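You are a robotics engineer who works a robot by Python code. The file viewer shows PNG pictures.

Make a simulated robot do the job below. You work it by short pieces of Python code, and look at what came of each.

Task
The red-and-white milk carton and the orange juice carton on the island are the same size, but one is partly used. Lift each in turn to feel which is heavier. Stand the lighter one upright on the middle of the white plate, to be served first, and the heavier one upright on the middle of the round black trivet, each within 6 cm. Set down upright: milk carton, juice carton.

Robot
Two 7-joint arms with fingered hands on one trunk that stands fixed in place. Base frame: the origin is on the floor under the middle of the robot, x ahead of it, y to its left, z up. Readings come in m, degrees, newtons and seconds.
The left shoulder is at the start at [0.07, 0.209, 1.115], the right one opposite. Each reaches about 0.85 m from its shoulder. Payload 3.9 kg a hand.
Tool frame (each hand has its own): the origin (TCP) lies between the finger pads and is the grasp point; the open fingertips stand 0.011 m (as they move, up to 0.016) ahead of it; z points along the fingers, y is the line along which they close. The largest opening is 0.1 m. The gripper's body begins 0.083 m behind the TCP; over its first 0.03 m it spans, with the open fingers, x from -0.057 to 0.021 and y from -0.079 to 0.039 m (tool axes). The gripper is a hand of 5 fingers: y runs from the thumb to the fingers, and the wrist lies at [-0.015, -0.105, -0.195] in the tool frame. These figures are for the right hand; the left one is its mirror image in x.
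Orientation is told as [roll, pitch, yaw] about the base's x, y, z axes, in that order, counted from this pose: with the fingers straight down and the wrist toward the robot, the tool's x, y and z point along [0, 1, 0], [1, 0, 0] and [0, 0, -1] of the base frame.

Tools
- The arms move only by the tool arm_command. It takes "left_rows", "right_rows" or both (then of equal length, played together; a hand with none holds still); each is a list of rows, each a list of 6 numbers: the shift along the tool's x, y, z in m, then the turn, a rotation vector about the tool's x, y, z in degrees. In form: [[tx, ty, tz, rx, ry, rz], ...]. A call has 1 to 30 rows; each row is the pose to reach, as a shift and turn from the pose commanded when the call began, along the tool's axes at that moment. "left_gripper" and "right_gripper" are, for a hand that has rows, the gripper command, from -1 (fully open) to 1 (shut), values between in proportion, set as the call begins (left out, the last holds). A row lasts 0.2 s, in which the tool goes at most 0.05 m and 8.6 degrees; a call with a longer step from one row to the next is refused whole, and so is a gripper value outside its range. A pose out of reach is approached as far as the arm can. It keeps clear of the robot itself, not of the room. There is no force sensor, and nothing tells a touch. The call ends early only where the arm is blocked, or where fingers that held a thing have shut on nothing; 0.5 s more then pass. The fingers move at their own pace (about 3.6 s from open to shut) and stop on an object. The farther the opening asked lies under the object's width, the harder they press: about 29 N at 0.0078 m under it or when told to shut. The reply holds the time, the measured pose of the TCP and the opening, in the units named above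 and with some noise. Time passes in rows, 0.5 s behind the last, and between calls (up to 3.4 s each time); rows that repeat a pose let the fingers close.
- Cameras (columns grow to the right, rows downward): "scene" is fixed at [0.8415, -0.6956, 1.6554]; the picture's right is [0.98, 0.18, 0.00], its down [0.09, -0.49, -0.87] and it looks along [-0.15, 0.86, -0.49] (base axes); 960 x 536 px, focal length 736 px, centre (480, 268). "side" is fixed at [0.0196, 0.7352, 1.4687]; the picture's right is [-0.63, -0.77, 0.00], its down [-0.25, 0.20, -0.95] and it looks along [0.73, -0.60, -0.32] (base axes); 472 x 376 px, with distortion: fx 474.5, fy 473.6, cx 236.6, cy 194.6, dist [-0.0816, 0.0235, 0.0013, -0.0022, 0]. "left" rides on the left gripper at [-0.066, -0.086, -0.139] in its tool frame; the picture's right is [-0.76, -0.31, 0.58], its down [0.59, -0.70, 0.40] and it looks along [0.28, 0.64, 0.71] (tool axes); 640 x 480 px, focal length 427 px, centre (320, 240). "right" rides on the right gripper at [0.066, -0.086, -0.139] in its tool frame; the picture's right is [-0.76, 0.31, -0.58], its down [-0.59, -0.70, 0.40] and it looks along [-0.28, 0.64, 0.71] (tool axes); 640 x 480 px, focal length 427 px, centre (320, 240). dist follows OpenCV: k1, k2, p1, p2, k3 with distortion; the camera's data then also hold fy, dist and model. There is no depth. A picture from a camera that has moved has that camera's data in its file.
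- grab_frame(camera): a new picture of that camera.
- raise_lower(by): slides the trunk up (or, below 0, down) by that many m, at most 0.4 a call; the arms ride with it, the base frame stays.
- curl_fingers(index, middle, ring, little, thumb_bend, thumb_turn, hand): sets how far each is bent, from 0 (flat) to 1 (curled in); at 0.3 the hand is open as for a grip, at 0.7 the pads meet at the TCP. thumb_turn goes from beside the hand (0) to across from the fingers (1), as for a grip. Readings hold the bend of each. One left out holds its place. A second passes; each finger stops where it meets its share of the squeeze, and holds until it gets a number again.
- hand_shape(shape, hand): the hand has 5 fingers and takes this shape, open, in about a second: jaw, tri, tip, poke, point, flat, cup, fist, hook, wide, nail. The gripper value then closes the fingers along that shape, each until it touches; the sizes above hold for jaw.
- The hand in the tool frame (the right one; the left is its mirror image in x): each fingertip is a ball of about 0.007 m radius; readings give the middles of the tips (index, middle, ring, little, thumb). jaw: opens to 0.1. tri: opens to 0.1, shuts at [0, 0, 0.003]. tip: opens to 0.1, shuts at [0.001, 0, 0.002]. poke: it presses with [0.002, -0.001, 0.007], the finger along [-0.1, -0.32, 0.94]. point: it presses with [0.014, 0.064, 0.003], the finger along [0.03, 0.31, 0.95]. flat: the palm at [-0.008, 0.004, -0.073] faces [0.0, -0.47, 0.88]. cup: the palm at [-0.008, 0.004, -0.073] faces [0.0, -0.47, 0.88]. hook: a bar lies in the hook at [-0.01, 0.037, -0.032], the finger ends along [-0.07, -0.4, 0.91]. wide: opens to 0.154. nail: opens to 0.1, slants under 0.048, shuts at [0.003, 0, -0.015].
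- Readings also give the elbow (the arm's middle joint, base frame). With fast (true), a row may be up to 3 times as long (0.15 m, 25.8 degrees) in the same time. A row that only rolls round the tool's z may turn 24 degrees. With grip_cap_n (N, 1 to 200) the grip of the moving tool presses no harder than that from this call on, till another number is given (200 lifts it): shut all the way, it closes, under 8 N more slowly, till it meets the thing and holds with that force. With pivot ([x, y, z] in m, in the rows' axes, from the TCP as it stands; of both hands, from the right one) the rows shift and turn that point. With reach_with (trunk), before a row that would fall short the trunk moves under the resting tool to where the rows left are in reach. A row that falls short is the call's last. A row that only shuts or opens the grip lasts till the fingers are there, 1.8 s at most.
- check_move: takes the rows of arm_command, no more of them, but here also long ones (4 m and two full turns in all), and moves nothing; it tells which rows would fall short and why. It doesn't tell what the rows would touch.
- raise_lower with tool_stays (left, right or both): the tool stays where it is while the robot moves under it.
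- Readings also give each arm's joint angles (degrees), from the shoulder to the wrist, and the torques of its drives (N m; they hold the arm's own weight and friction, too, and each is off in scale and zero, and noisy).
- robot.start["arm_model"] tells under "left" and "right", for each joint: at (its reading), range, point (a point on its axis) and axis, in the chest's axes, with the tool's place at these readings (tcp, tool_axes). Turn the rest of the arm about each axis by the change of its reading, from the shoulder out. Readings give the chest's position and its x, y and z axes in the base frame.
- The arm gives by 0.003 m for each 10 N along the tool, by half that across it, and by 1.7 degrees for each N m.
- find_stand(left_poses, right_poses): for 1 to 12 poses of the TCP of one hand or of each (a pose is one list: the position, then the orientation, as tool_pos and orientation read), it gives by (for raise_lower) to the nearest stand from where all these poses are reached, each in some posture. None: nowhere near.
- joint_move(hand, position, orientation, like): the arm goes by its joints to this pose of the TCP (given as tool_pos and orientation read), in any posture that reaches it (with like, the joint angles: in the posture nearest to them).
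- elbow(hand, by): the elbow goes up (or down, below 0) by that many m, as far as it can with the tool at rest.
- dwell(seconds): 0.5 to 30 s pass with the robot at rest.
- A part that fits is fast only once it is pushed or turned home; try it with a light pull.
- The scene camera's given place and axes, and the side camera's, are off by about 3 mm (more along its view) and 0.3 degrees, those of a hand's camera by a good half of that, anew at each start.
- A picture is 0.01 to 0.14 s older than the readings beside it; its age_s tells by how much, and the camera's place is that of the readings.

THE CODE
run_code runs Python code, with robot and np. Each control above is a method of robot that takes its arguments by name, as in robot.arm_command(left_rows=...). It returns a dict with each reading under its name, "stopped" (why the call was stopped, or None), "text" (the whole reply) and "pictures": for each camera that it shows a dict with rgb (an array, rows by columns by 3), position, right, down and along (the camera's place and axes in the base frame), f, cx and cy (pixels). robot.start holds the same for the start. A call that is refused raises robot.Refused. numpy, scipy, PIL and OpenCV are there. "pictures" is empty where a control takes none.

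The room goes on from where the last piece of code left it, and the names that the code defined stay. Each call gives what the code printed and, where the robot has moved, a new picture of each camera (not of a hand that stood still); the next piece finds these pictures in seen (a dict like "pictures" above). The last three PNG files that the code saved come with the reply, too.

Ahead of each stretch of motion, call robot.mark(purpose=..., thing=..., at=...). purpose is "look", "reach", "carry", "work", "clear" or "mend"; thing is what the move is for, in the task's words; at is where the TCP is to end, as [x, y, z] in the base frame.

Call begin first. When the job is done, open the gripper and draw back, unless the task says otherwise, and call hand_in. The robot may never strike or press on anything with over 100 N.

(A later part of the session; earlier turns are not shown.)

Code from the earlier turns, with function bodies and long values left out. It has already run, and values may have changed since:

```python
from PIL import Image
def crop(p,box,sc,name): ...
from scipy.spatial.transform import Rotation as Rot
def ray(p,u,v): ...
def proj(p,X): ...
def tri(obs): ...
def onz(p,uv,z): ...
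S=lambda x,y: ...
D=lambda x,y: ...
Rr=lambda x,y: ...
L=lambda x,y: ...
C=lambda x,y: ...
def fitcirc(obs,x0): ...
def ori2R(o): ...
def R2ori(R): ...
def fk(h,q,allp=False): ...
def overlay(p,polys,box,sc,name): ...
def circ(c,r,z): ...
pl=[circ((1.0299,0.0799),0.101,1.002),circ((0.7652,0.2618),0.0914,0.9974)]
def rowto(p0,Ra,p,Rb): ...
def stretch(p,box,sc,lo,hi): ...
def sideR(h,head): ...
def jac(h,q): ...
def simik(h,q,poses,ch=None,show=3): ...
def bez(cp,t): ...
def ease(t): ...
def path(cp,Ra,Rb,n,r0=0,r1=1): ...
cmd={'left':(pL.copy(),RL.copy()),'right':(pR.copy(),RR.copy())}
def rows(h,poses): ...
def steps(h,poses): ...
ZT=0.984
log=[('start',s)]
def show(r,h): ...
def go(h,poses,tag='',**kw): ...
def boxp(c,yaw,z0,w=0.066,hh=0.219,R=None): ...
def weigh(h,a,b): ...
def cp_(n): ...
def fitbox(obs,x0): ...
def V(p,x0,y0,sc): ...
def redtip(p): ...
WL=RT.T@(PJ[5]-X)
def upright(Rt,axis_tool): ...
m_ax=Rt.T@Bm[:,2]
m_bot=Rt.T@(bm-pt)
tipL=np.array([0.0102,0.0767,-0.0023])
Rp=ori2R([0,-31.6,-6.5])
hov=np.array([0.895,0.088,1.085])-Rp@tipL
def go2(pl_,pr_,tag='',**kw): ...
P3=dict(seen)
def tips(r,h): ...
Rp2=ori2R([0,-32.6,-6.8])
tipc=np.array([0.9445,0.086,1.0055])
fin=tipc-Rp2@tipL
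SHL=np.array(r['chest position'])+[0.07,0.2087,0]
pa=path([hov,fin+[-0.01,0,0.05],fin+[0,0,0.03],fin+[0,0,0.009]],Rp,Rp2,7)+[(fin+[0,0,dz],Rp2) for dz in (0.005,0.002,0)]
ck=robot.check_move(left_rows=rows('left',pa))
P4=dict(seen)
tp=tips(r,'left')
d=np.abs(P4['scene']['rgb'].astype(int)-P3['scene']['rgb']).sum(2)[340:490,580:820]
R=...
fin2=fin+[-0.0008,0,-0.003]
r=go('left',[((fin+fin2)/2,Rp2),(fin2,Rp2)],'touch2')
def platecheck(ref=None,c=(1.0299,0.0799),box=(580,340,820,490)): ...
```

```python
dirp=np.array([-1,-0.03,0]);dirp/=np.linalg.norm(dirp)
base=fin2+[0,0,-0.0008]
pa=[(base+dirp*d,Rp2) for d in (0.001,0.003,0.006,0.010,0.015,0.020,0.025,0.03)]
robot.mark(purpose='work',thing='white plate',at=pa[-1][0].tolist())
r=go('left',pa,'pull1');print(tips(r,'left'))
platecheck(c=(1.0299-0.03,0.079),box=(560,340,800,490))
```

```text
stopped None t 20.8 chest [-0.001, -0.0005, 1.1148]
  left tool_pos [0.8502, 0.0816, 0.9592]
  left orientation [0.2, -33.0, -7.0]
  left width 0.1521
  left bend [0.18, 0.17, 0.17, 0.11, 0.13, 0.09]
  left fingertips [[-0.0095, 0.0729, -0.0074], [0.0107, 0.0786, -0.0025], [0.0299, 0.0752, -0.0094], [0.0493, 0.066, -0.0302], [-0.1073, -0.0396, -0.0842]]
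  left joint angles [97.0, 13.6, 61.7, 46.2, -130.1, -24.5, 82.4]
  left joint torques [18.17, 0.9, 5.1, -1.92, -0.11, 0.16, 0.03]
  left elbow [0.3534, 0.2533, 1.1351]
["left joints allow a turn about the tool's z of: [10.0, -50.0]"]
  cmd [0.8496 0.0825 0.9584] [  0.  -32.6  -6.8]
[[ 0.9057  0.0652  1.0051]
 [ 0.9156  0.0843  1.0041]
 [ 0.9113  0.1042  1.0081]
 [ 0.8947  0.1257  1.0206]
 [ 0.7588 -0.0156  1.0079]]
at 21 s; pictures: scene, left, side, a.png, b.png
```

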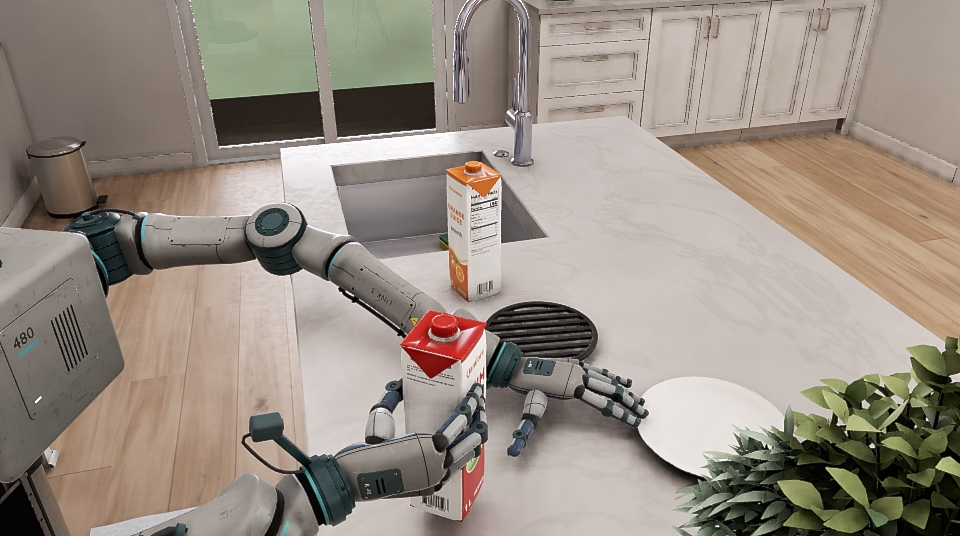

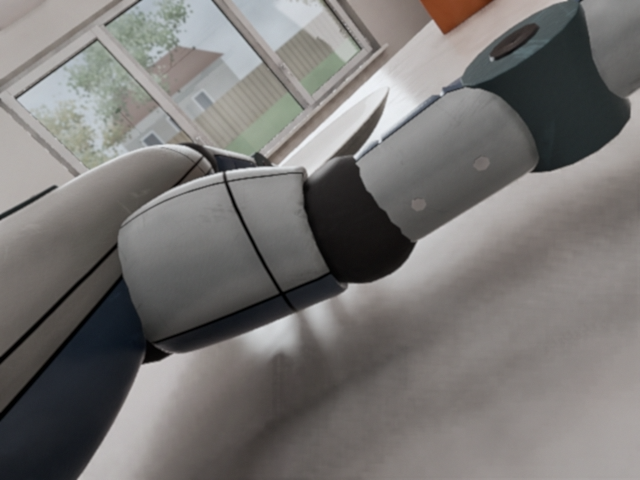

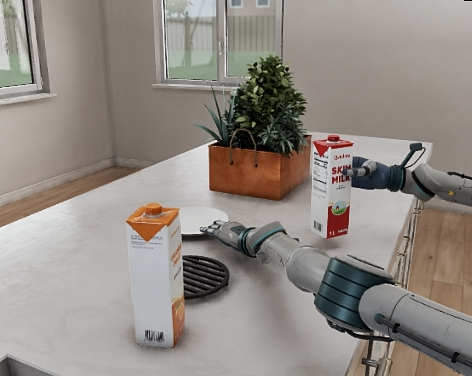

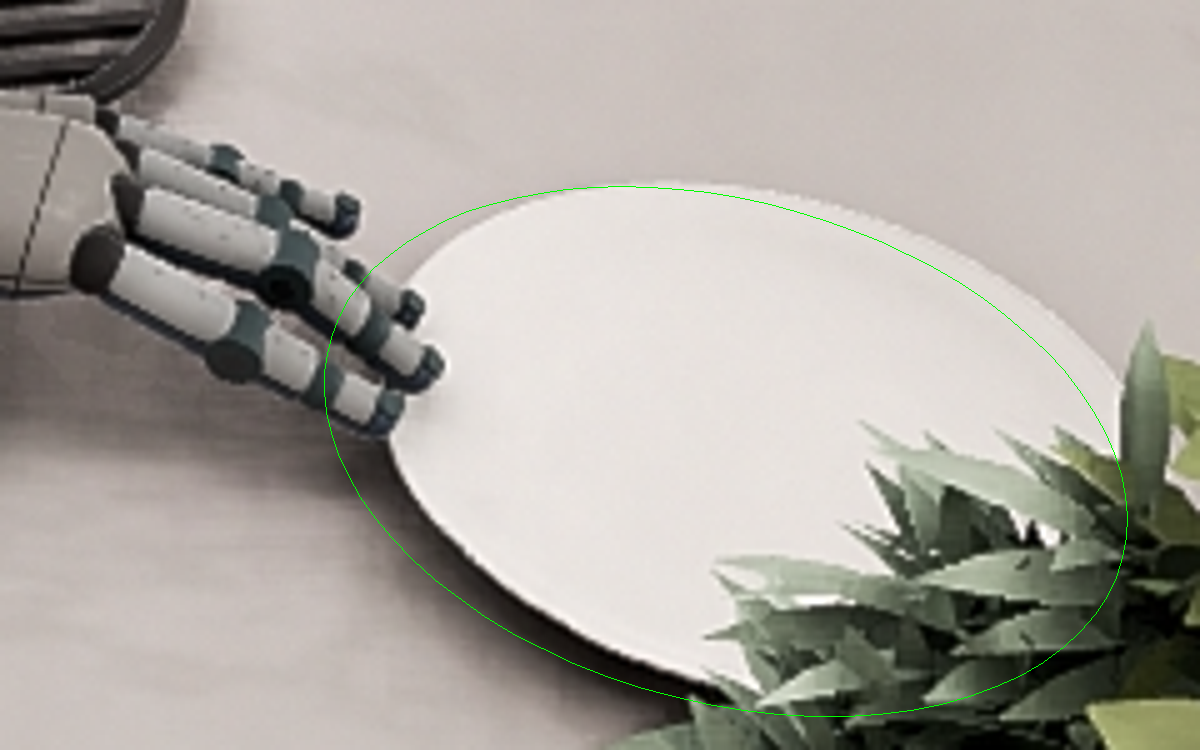

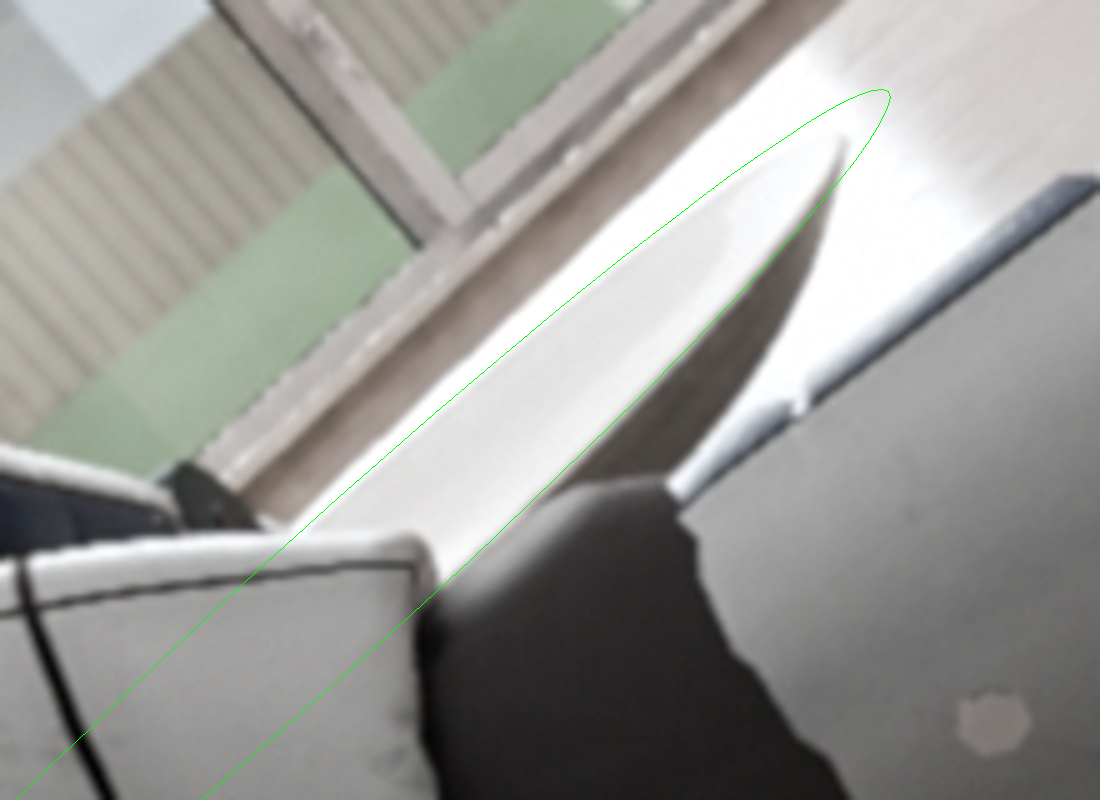

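```python
Rp3=ori2R([0,-29.6,-6.8])
def tippath(cp,Ra,Rb,n,tip,**k): return [(p-R@tip,R) for p,R in path(cp,Ra,Rb,n,**k)]
t0=cmd['left'][0]+Rp2@tipL;t1=np.array([0.9395,0.085,0.9985])
pa=tippath([t0,t0+[0,0,0.018],t1+[-0.004,0,0.022],t1+[0,0,0.005]],Rp2,Rp3,7,tipL)+[(t1+[0,0,dz]-Rp3@tipL,Rp3) for dz in(0.002,0)]
print([np.linalg.norm(p+R@WL-SHL).round(4) for p,R in pa],[(p+R@tipL).round(4) for p,R in pa])
ck=robot.check_move(left_rows=rows('left',pa));print(ck['text'])
if 'every row is in reach' in ck['text']:
    robot.mark(purpose='reach',thing='white plate',at=pa[-1][0].tolist())
    r=go('left',pa,'reseat');print(tips(r,'left'))
    platecheck(c=(1.0299-0.016,0.080),box=(560,340,800,490))
```

```text
[np.float64(0.597), np.float64(0.5997), np.float64(0.605), np.float64(0.6117), np.float64(0.6181), np.float64(0.6225), np.float64(0.6247), np.float64(0.6249), np.float64(0.625)] [array([0.9143, 0.0851, 1.0065]), array([0.917 , 0.0851, 1.0117]), array([0.922 , 0.0851, 1.0151]), array([0.9283, 0.085 , 1.0155]), array([0.934 , 0.085 , 1.0127]), array([0.9378, 0.085 , 1.008 ]), array([0.9395, 0.085 , 1.0035]), array([0.9395, 0.085 , 1.0005]), array([0.9395, 0.085 , 0.9985])]
every row is in reach
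left fingertips at the last pose, as now bent (base frame): [[0.932, 0.064, 1.003], [0.942, 0.086, 1.0], [0.938, 0.104, 1.003], [0.922, 0.126, 1.016], [0.785, -0.014, 1.012]]
stopped None t 23.1 chest [0.0001, 0.0001, 1.1146]
  left tool_pos [0.8748, 0.0826, 0.9587]
  left orientation [-0.3, -29.6, -6.7]
  left width 0.1529
  left bend [0.18, 0.18, 0.18, 0.11, 0.13, 0.09]
  left fingertips [[-0.0084, 0.0719, -0.0084], [0.0117, 0.077, -0.0026], [0.0293, 0.0734, -0.0069], [0.0493, 0.066, -0.0302], [-0.1073, -0.0396, -0.0842]]
  left joint angles [89.6, 0.3, 69.5, 16.4, -88.0, -22.0, 31.1]
  left joint torques [21.32, -0.2, 2.45, -2.57, -0.19, 0.83, 0.05]
  left elbow [0.3614, 0.179, 1.0995]
["left joints allow a turn about the tool's z of: [0.0, 0.0]"]
  cmd [0.8732 0.0826 0.9586] [ -0.  -29.6  -6.8]
[[ 0.9318  0.0675  1.0016]
 [ 0.9414  0.0866  0.9989]
 [ 0.9383  0.1047  1.0008]
 [ 0.9229  0.1267  1.0173]
 [ 0.7866 -0.0146  1.0128]]
at 23 s; pictures: scene, left, side, a.png, b.png
```

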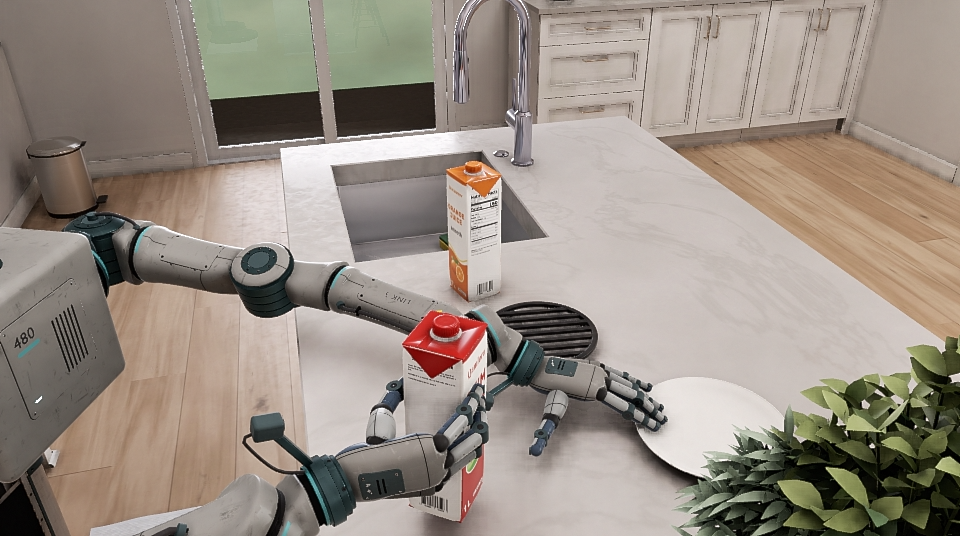

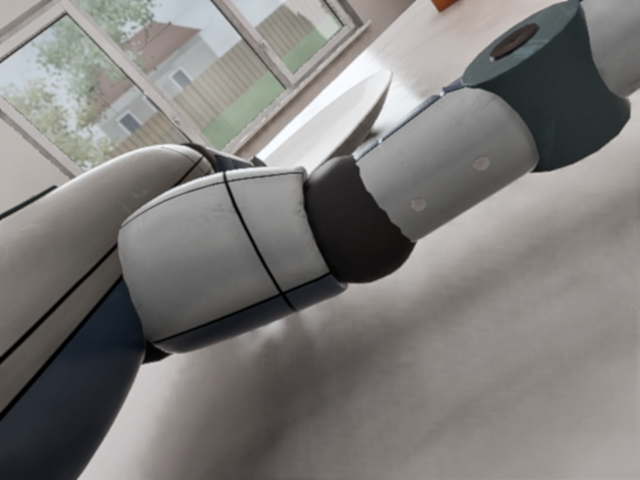

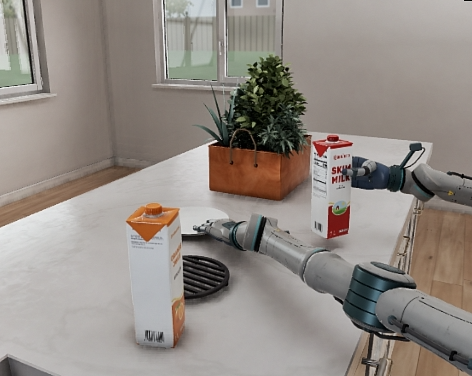

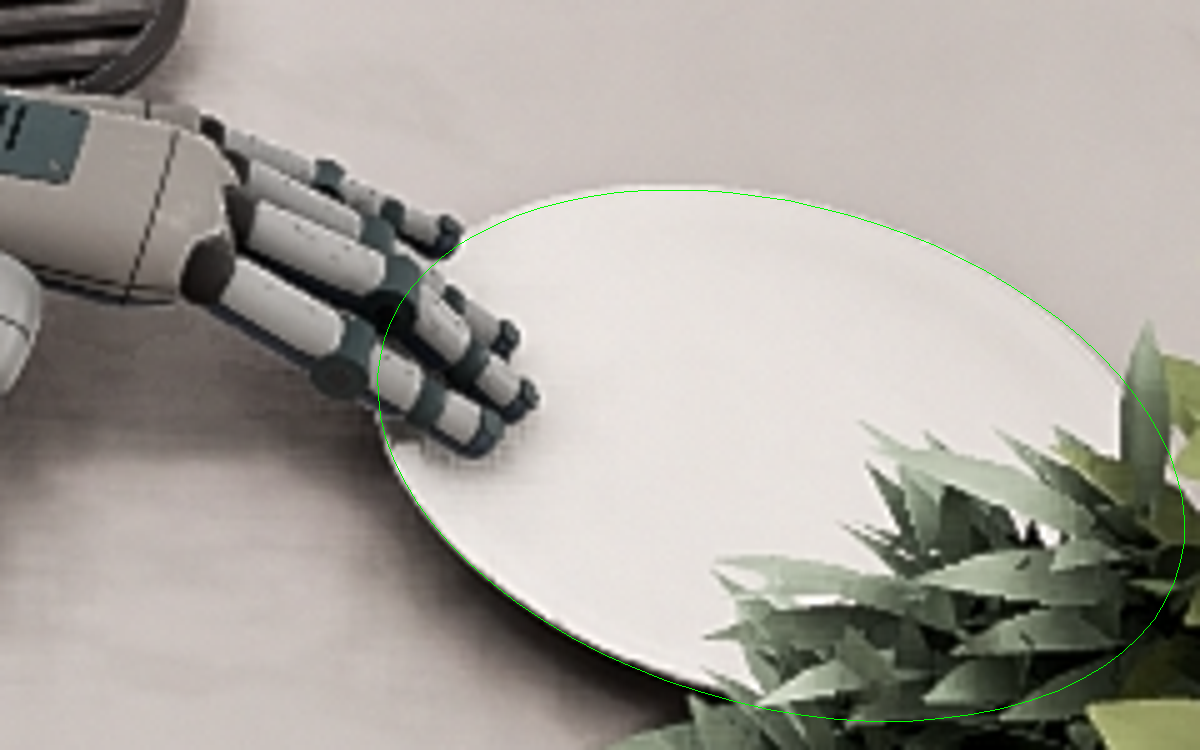

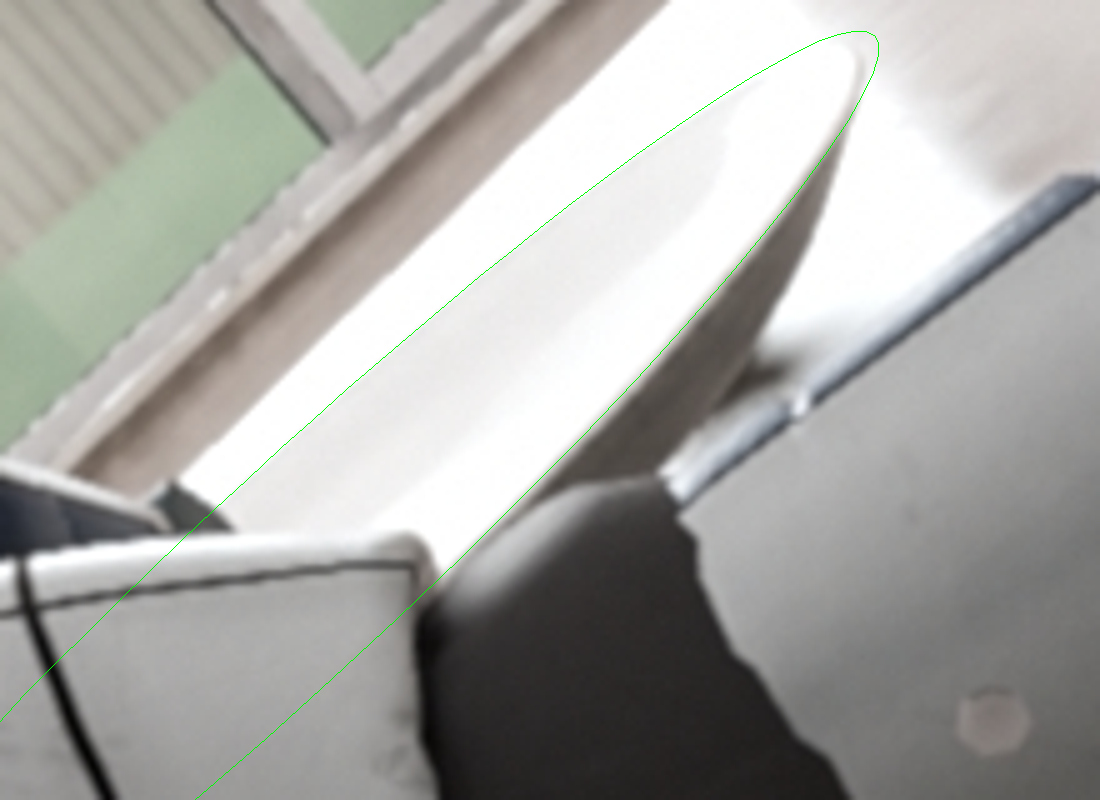

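```python
p0=cmd['left'][0].copy()
dirp=np.array([-1,-0.07,0]);dirp/=np.linalg.norm(dirp)
base=p0+[0,0,-0.004]
pa=[(p0+[-0.0005,0,-0.002],Rp3)]+[(base+dirp*d,Rp3) for d in (0.002,0.005,0.009,0.014,0.020,0.028,0.036,0.044,0.05)]
simik('left',r['left_joint angles'],pa+[(base+dirp*d,Rp3) for d in np.linspace(0.06,0.15,8)],show=4)
robot.mark(purpose='work',thing='white plate',at=(base+dirp*0.145).tolist())
r=go('left',pa,'pull2');print(tips(r,'left'))
platecheck(c=(1.014-0.05,0.0785),box=(530,340,790,490))
```

```text
0 [0.8727 0.0826 0.9566] [ 91.   2.  65.  22. -93. -22.  40.] elb [0.36  0.194 1.108] wr [0.688 0.12  1.074] 0.0001
4 [0.8592 0.0817 0.9546] [  97.    8.   58.   37. -108.  -22.   64.] elb [0.359 0.226 1.132] wr [0.675 0.119 1.072] 0.0001
8 [0.8293 0.0796 0.9546] [ 101.   16.   58.   55. -125.  -28.   85.] elb [0.352 0.265 1.154] wr [0.645 0.117 1.072] 0.0001
12 [0.7877 0.0766 0.9546] [ 104.   24.   60.   72. -134.  -37.   96.] elb [0.339 0.304 1.165] wr [0.603 0.114 1.072] 0.0001
16 [0.7364 0.0731 0.9546] [ 106.   32.   62.   88. -138.  -47.  104.] elb [0.323 0.338 1.173] wr [0.552 0.11  1.072] 0.0001
17 [0.7236 0.0722 0.9546] [ 107.   33.   62.   91. -138.  -49.  106.] elb [0.319 0.345 1.174] wr [0.539 0.109 1.072] 0.0001
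stopped None t 25.6 chest [-0.0003, 0.0002, 1.1146]
  left tool_pos [0.8243, 0.0799, 0.9552]
  left orientation [0.3, -30.0, -6.9]
  left width 0.1535
  left bend [0.17, 0.18, 0.17, 0.11, 0.13, 0.09]
  left fingertips [[-0.0081, 0.0725, -0.0086], [0.0112, 0.0769, -0.0035], [0.0286, 0.0738, -0.0074], [0.0493, 0.066, -0.0302], [-0.1073, -0.0396, -0.0842]]
  left joint angles [102.2, 16.9, 56.9, 56.9, -127.7, -28.8, 87.9]
  left joint torques [17.41, 0.46, 5.4, -1.6, -0.03, 0.19, -0.11]
  left elbow [0.3511, 0.2688, 1.1585]
["left joints allow a turn about the tool's z of: [10.0, -60.0]"]
  cmd [0.8233 0.0791 0.9546] [ -0.  -29.6  -6.8]
[[ 0.8814  0.0648  0.9989]
 [ 0.89    0.0832  0.9967]
 [ 0.8874  0.101   0.9986]
 [ 0.8718  0.1236  1.0146]
 [ 0.7358 -0.0179  1.0078]]
at 26 s; pictures: scene, left, side, a.png, b.png
```

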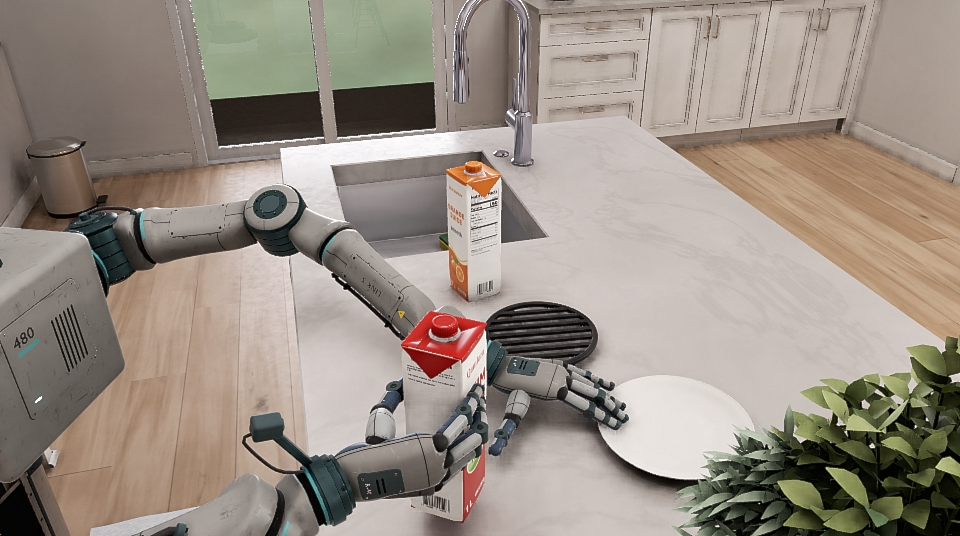

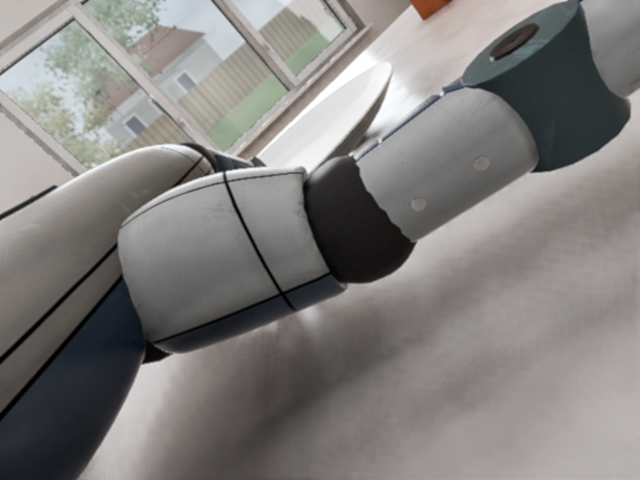

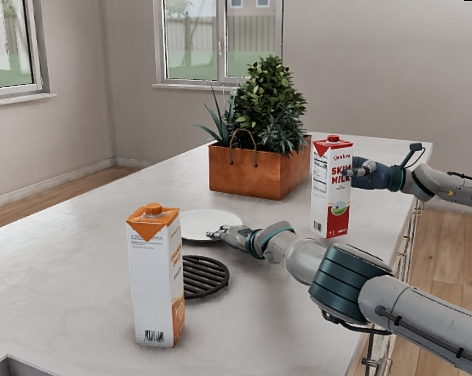

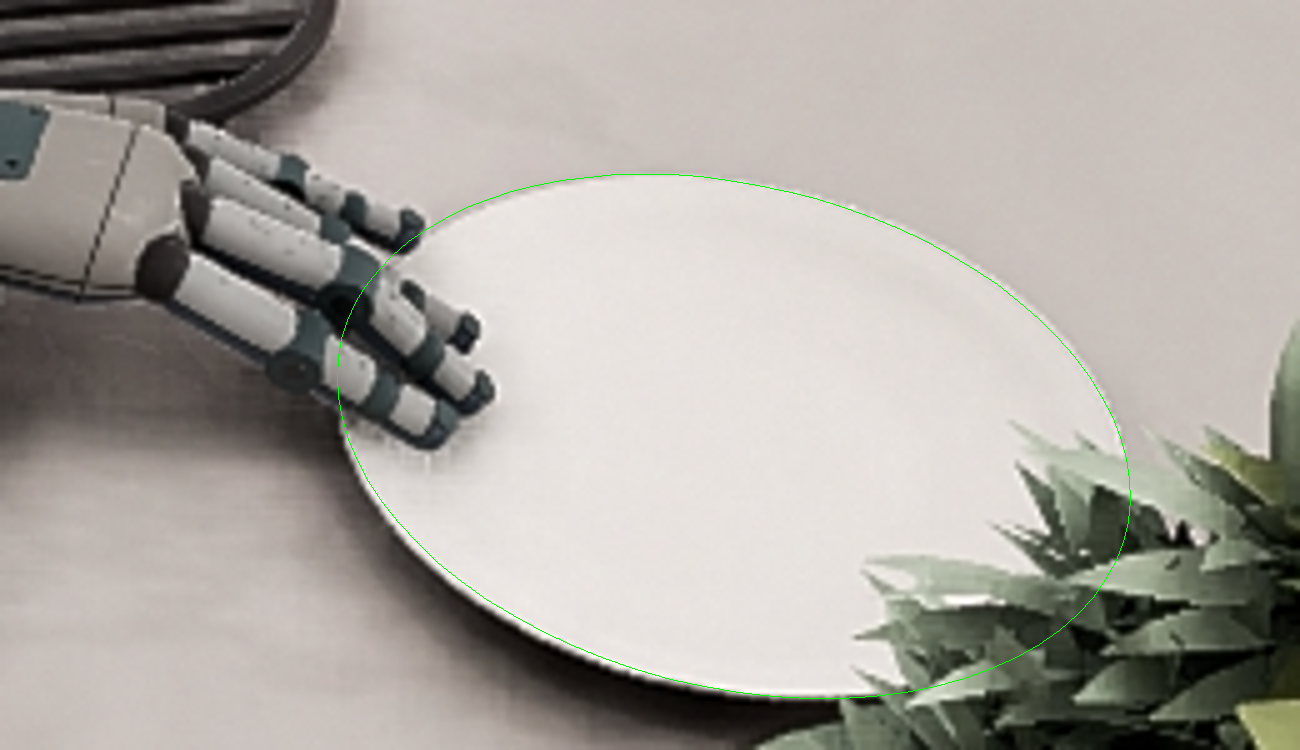

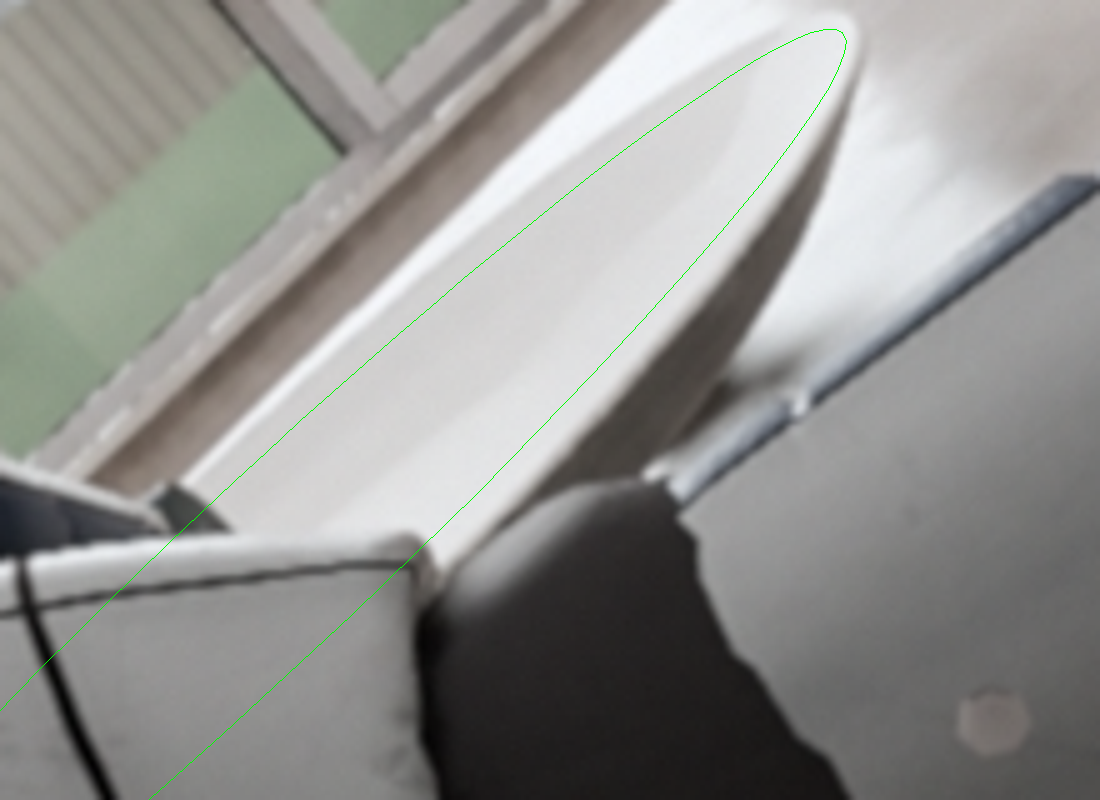

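```python
SHR=np.array([0.07,-0.2087,1.1146])
for d in (0.12,0.13,0.14,0.15):
    c=np.array([1.0145,0.0805,0.990])+dirp*d
    best=min((np.linalg.norm(c-(R:=upright(sideR('right',hd),m_ax))@m_bot+R@(WL*[-1,1,1])-SHR),hd) for hd in range(35,65))
    print(d,c,best)
base=base+[0,0,0.0007]
pa=[(base+dirp*d,Rp3) for d in (0.055,0.063,0.073,0.084,0.095,0.106,0.117,0.127,0.135,0.141,0.144)]
robot.mark(purpose='work',thing='white plate',at=pa[-1][0].tolist())
r=go('left',pa,'pull3');print(tips(r,'left'))
platecheck(c=(1.0145-0.1436,0.0705),box=(480,330,740,490))
```

```text
0.12 [0.8948 0.0721 0.99  ] (np.float64(0.6423014644993003), 46)
0.13 [0.8848 0.0714 0.99  ] (np.float64(0.6326391974408475), 46)
0.14 [0.8748 0.0707 0.99  ] (np.float64(0.6229875897473828), 46)
0.15 [0.8649 0.07   0.99  ] (np.float64(0.6133405857639711), 47)
stopped None t 28.4 chest [0.0001, 0.0001, 1.1146]
  left tool_pos [0.7332, 0.0733, 0.9565]
  left orientation [0.0, -30.0, -6.7]
  left width 0.1528
  left bend [0.18, 0.18, 0.19, 0.11, 0.13, 0.09]
  left fingertips [[-0.0089, 0.0734, -0.0088], [0.0112, 0.0769, -0.0035], [0.0302, 0.0723, -0.0065], [0.0493, 0.066, -0.0302], [-0.1073, -0.0396, -0.0842]]
  left joint angles [107.8, 32.0, 59.8, 89.4, -138.5, -47.5, 106.3]
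  left joint torques [14.67, -0.32, 6.79, -0.36, 0.0, 0.23, -0.06]
  left elbow [0.3181, 0.3382, 1.178]
["left joints allow a turn about the tool's z of: [110.0, -80.0]"]
  cmd [0.7296 0.0726 0.9553] [ -0.  -29.6  -6.8]
[[ 0.7909  0.0576  1.0008]
 [ 0.7989  0.0769  0.998 ]
 [ 0.7957  0.0964  0.9983]
 [ 0.7807  0.1174  1.0157]
 [ 0.6448 -0.0244  1.0096]]
at 29 s; pictures: scene, left, side, a.png, b.png
```

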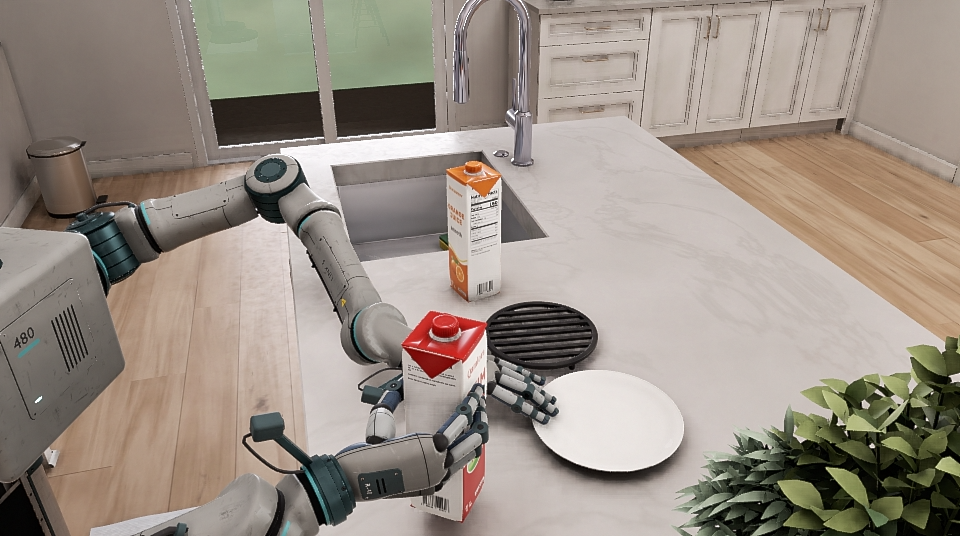

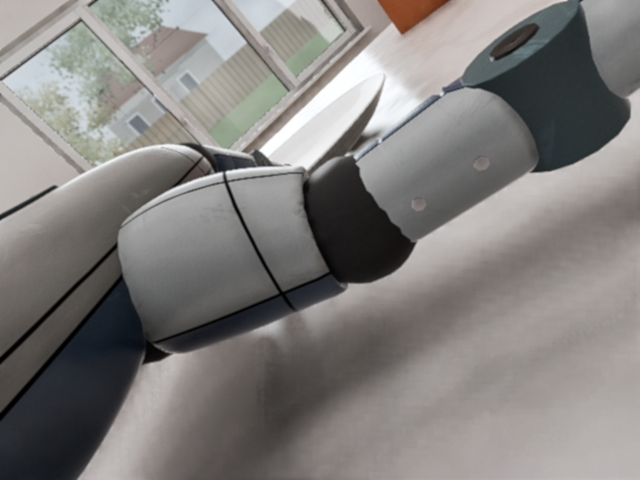

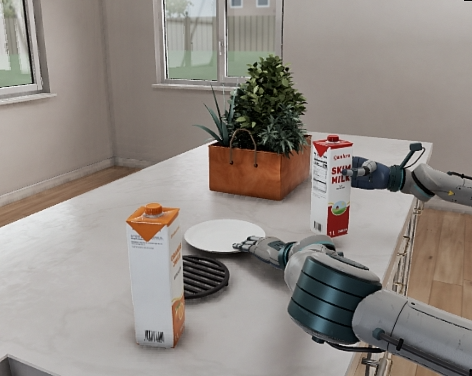

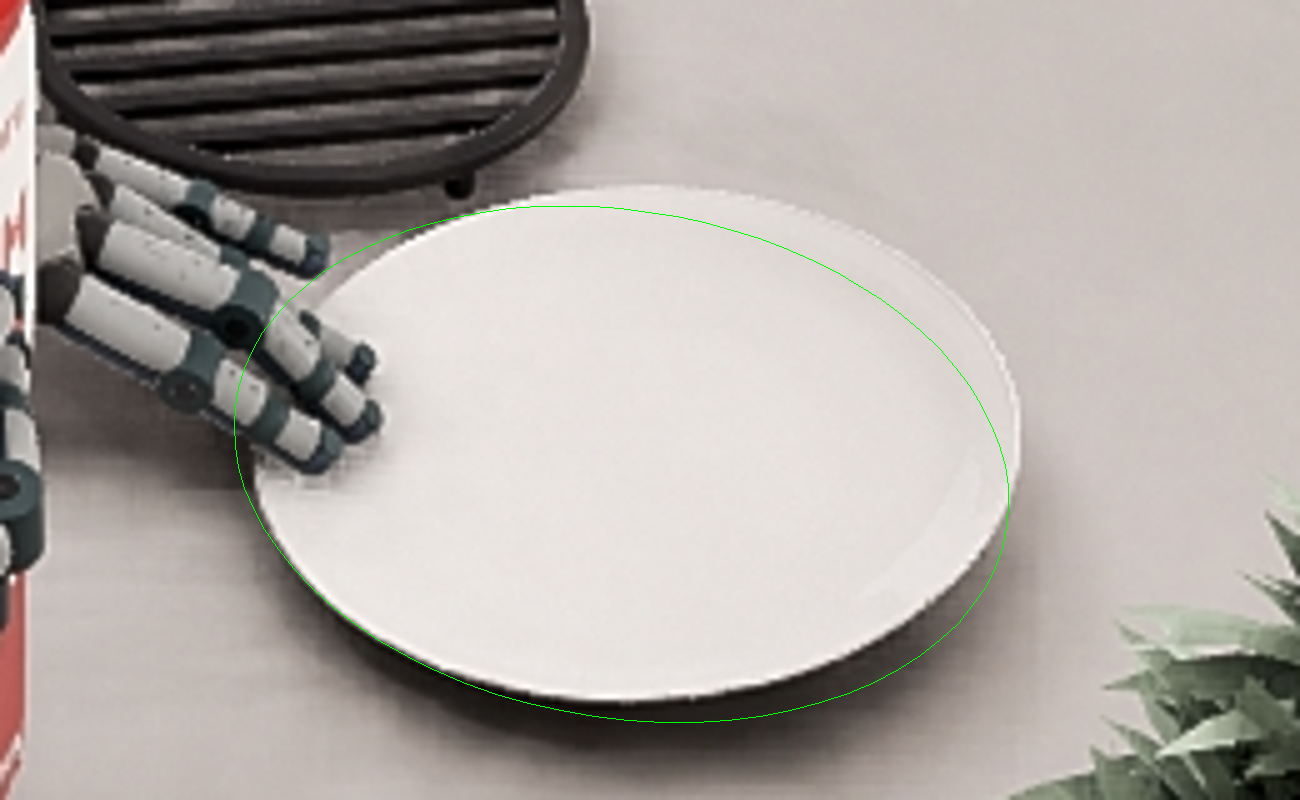

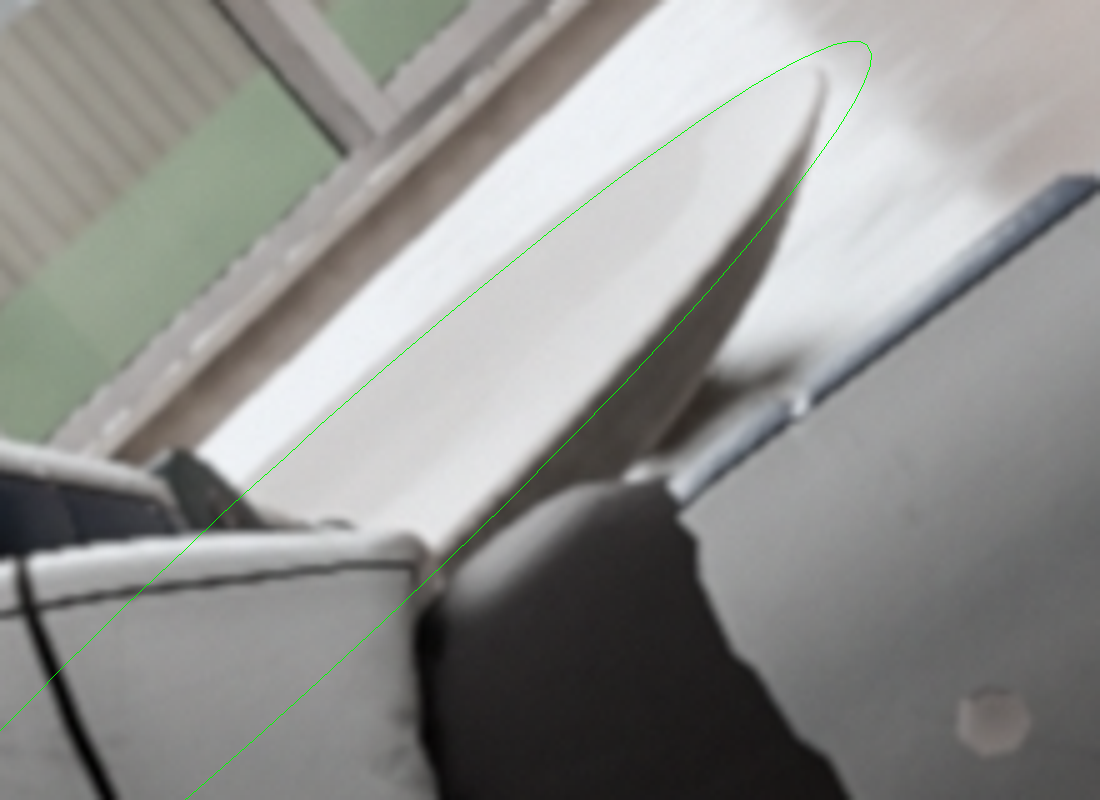

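```python
HP=np.array([ # left-hand tool-frame spheres x,y,z,r
[-.006,.056,0,.01],[.011,.057,.004,.01],[.028,.058,0,.01],[.043,.054,-.021,.01],
[-.007,.072,-.008,.012],[.010,.077,-.002,.012],[.03,.074,-.008,.012],[.049,.066,-.03,.012],
[-.006,.04,-.026,.011],[.011,.048,-.03,.011],[.028,.045,-.03,.011],[.046,.04,-.045,.011],
[-.006,.02,-.068,.013],[.011,.026,-.066,.013],[.03,.022,-.07,.013],[.046,.015,-.075,.013],
[.01,-.015,-.09,.025],[.035,-.015,-.09,.022],[.015,-.045,-.11,.03],[.015,-.06,-.135,.042],[.015,-.105,-.195,.06],
[-.07,-.095,-.15,.028]])
TH_J=np.array([[0,-.058,.003,.011],[0,-.058,-.03,.012],[0,-.045,-.065,.018]])
TH_A=np.array([[-.107,-.04,-.084,.012],[-.07,-.035,-.08,.013],[-.035,-.03,-.085,.018]])
TH_M=np.array([[-.052,-.07,-.013,.012],[-.09,-.06,-.05,.012]])
def boxdist(P,c,yaw,z0,w=0.068,hh=0.236):
    R=Rot.from_euler('z',yaw,degrees=True).as_matrix();Q=(P-np.r_[c[:2],z0+hh/2])@R
    return np.linalg.norm(np.maximum(np.abs(Q)-[w/2,w/2,hh/2],0),axis=1)
def clear(h,poses,sph,boxes):
    S_=sph.copy()
    if h=='right':S_[:,0]*=-1
    out=[]
    for p,R in poses:
        P=p+S_[:,:3]@R.T
        out.append([(P[:,2]-S_[:,3]).min()-ZT]+[(boxdist(P,*b)-S_[:,3]).min() for b in boxes])
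    print((np.array(out).T*1000).round().astype(int))
Rj=sideR('left',-49);juice=np.array([0.6355,0.398])
gj=np.r_[juice,1.155]-0.007*Rj[:,2]+0.002*Rj[:,1];prej=gj-0.07*Rj[:,2]
p0=cmd['left'][0].copy()
rel=[(p0+[0,0,dz],Rp3) for dz in (0.0015,0.003,0.0045,0.0065,0.011,0.02)]
arc=path([rel[-1][0],p0+[-0.02,0.0,0.20],[0.50,0.30,1.27],prej-0.08*Rj[:,2]+[-0.04,-0.02,0.08],prej],Rp3,Rj,21,0.08,0.95)
print(steps('left',rel+arc))
obs=[(juice,41,ZT),((0.70,-0.105),-11,1.02)]
clear('left',arc,np.r_[HP,TH_A],obs);clear('left',arc,np.r_[HP,TH_A,TH_J,TH_M],obs)
q=simik('left',r['left_joint angles'],arc+[(gj,Rj)])
print(robot.check_move(left_rows=rows('left',rel+arc+[(gj,Rj)]))['text'])
```

```text
(np.float64(0.04507075975107331), np.float64(6.247490989500263))
[[ 25  48  73  99 126 150 171 190 204 215 220 219 212 200 185 169 152 134 118 104  96]
 [196 193 186 176 159 133 100  71  33   0 -11  -8  -4  17  36  47  52  51  47  42  36]
 [ 42  49  62  82 108 142 181 226 275 327 377 424 462 493 518 537 549 554 555 553 548]]
[[-32  -9  16  42  69  96 121 143 163 179 192 200 205 200 185 169 152 134 118 104  96]
 [196 193 186 176 159 133 100  71  33   0 -11  -8  -4  17  36  47  52  51  47  42  35]
 [ 42  49  62  82 108 142 181 222 266 310 350 388 421 450 473 489 498 501 499 494 488]]
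0 [0.7266 0.0736 0.9945] [ 113.   33.   60.   91. -131.  -48.  102.] elb [0.313 0.343 1.2  ] wr [0.542 0.111 1.112] 0.0001
3 [0.6993 0.0974 1.0692] [ 121.   42.   62.   99. -123.  -48.   99.] elb [0.275 0.383 1.223] wr [0.513 0.146 1.18 ] 0.0001
6 [0.6431 0.166  1.1469] [ 132.   62.   63.  111. -111.  -46.   95.] elb [0.197 0.452 1.209] wr [0.453 0.233 1.241] 0.0001
9 [0.5796 0.2698 1.2014] [140.  87.  66. 117. -92. -46.  81.] elb [0.107 0.495 1.139] wr [0.385 0.353 1.269] 0.0001
12 [0.5403 0.3739 1.2188] [143. 103.  69. 113. -72. -48.  69.] elb [0.056 0.495 1.077] wr [0.341 0.464 1.256] 0.0001
15 [0.5397 0.4421 1.2035] [144. 109.  65. 105. -61. -43.  63.] elb [0.041 0.49  1.052] wr [0.336 0.53  1.213] 0.0001
18 [0.5664 0.4622 1.1732] [145. 108.  55. 101. -55. -31.  59.] elb [0.046 0.49  1.049] wr [0.36  0.542 1.162] 0.0001
21 [0.6324 0.4046 1.155 ] [144.  94.  42. 100. -55.  -9.  58.] elb [0.089 0.497 1.102] wr [0.425 0.483 1.14 ] 0.0001
every row is in reach
left fingertips at the last pose, as now bent (base frame): [[0.683, 0.461, 1.166], [0.69, 0.459, 1.144], [0.684, 0.461, 1.125], [0.663, 0.471, 1.105], [0.547, 0.442, 1.261]]
at 29 s; pictures: scene, side
```

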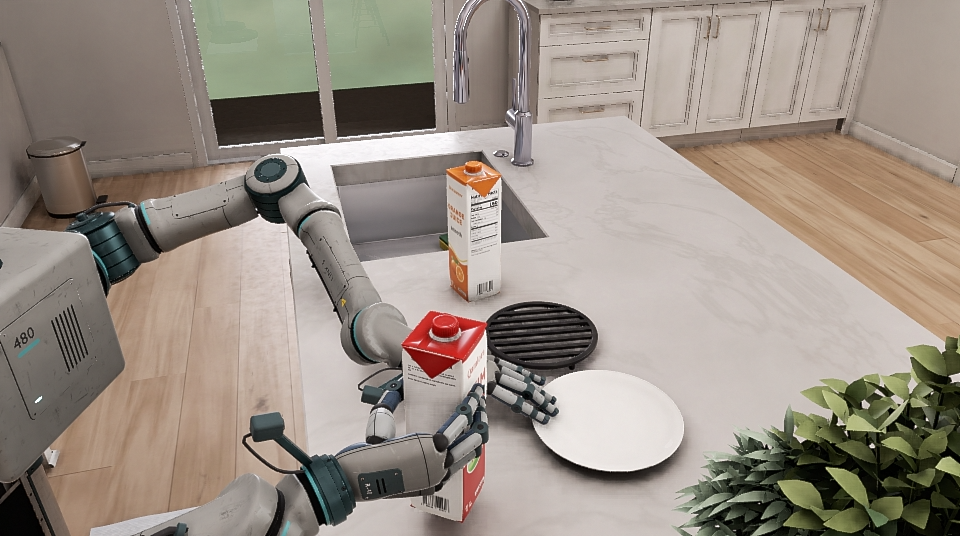

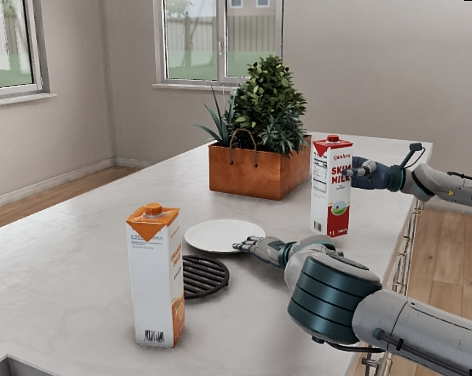

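```python
arc=path([rel[-1][0],p0+[-0.02,0.0,0.22],[0.44,0.24,1.36],prej-0.08*Rj[:,2]+[-0.05,-0.02,0.12],prej],Rp3,Rj,23,0.08,0.9)
print(steps('left',rel+arc))
clear('left',arc,np.r_[HP,TH_A,TH_J,TH_M],obs)
q=simik('left',r['left_joint angles'],arc+[(gj,Rj)])
print(robot.check_move(left_rows=rows('left',rel+arc+[(gj,Rj)]))['text'])
```

```text
(np.float64(0.0432442620566011), np.float64(6.054433913308918))
[[-31  -8  18  47  77 107 137 165 190 212 229 242 249 252 240 222 202 181 160 139 121 108  96]
 [196 195 191 185 176 157 133 111  83  58  49  44  36  34  33  42  47  52  54  52  47  41  35]
 [ 42  47  58  74  96 124 157 192 230 268 306 343 379 412 440 463 480 491 497 499 497 493 488]]
0 [0.7267 0.0732 0.9948] [ 113.   33.   60.   91. -131.  -48.  102.] elb [0.313 0.343 1.2  ] wr [0.542 0.11  1.112] 0.0001
3 [0.6996 0.0881 1.0735] [ 122.   40.   62.   98. -121.  -49.   99.] elb [0.279 0.375 1.227] wr [0.514 0.135 1.185] 0.0001
6 [0.642  0.1349 1.1631] [ 133.   57.   65.  110. -109.  -50.   97.] elb [0.212 0.435 1.227] wr [0.453 0.2   1.259] 0.0001
9 [0.5737 0.2165 1.2345] [142.  78.  68. 118. -93. -53.  91.] elb [0.132 0.485 1.175] wr [0.38  0.298 1.307] 0.0001
12 [0.5261 0.3159 1.2653] [146.  97.  72. 118. -77. -55.  84.] elb [0.075 0.498 1.104] wr [0.328 0.405 1.308] 0.0001
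15 [0.5176 0.403  1.252 ] [147. 107.  70. 111. -67. -51.  77.] elb [0.047 0.492 1.06 ] wr [0.315 0.492 1.266] 0.0001
18 [0.5419 0.4522 1.2108] [147. 110.  62. 105. -61. -40.  70.] elb [0.041 0.488 1.044] wr [0.336 0.534 1.204] 0.0001
21 [0.5767 0.4603 1.1666] [150. 108.  49. 101. -56. -29.  60.] elb [0.052 0.489 1.045] wr [0.369 0.538 1.152] 0.0001
23 [0.6324 0.4046 1.155 ] [149.  94.  37. 100. -57. -10.  60.] elb [0.09  0.497 1.1  ] wr [0.425 0.483 1.14 ] 0.0001
every row is in reach
left fingertips at the last pose, as now bent (base frame): [[0.683, 0.461, 1.166], [0.69, 0.459, 1.144], [0.684, 0.461, 1.125], [0.663, 0.471, 1.105], [0.547, 0.442, 1.261]]
at 29 s; pictures: scene, side
```

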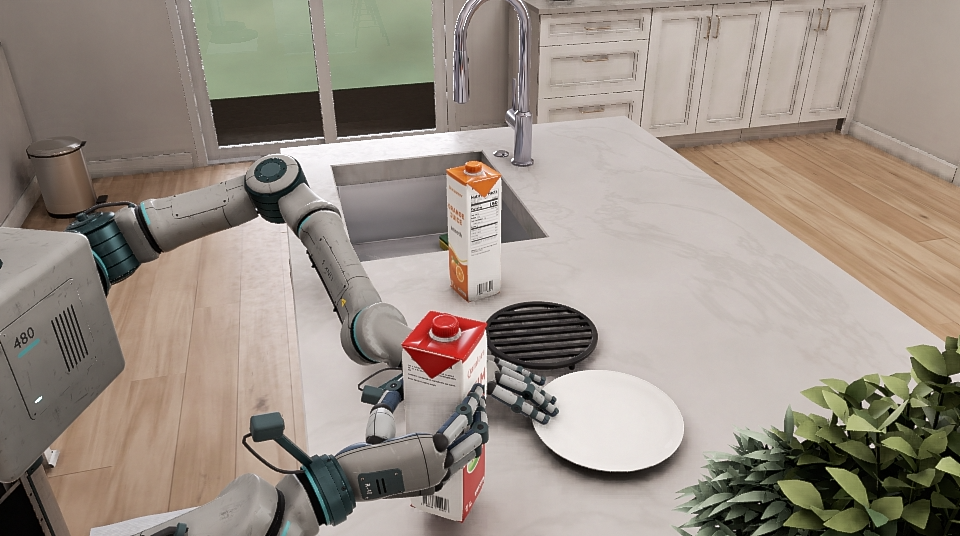

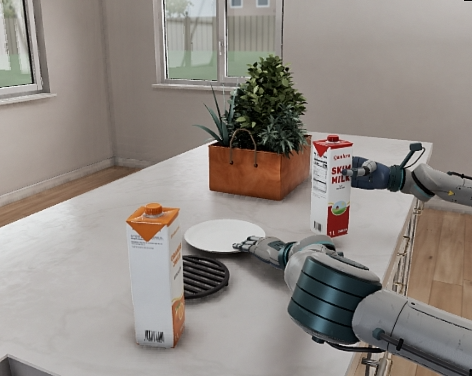

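```python
robot.mark(purpose='clear',thing='white plate',at=arc[2][0].tolist())
r=go('left',rel+arc[:3],'release_plate')
if r['stopped'] is None:
    robot.mark(purpose='reach',thing='juice carton',at=gj.tolist())
    r=go('left',arc[3:],'pre_juice',left_gripper=-1)
    g=robot.grab_frame(camera='left')['pictures']['left']
    overlay(g,boxp(juice,41,ZT),(120,130,640,480),3,'a.png')
```

```text
stopped None t 32.4 chest [0.0003, 0.0001, 1.1146]
  left tool_pos [0.7141, 0.0796, 1.0434]
  left orientation [-3.7, -30.1, -4.3]
  left width 0.1532
  left bend [0.18, 0.18, 0.17, 0.11, 0.13, 0.09]
  left fingertips [[-0.0081, 0.0723, -0.0081], [0.0112, 0.0776, -0.002], [0.0304, 0.0736, -0.0076], [0.0493, 0.066, -0.0302], [-0.1073, -0.0396, -0.0842]]
  left joint angles [119.0, 36.3, 60.2, 95.0, -124.5, -48.4, 99.3]
  left joint torques [16.89, 0.16, 9.05, -2.82, -0.69, -0.05, 0.02]
  left elbow [0.2922, 0.3585, 1.2225]
["left joints allow a turn about the tool's z of: [30.0, -80.0]"]
  cmd [0.7122 0.0802 1.0447] [ -3.7321 -30.0502  -4.4262]
stopped None t 36.9 chest [0.0003, -0.0009, 1.1161]
  left tool_pos [0.5862, 0.4585, 1.155]
  left orientation [-90.1, 0.0, 40.8]
  left width 0.0988
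  left bend [0.32, 0.3, 0.3, 0.3, 0.28, 0.98]
  left fingertips [[-0.0068, 0.0543, 0.0006], [0.0116, 0.0577, 0.003], [0.0279, 0.0581, 0.0007], [0.0444, 0.0541, -0.0213], [0.0, -0.0582, 0.0036]]
  left joint angles [151.1, 107.2, 45.2, 99.4, -53.2, -26.2, 55.8]
  left joint torques [6.96, -11.79, 9.94, 2.66, 0.13, 0.71, -0.09]
  left elbow [0.0545, 0.49, 1.0459]
["left joints allow a turn about the tool's z of: [20.0, -120.0]"]
  cmd [0.5865 0.4574 1.155 ] [-90.   0.  41.]
at 37 s; pictures: scene, left, side, a.png
```

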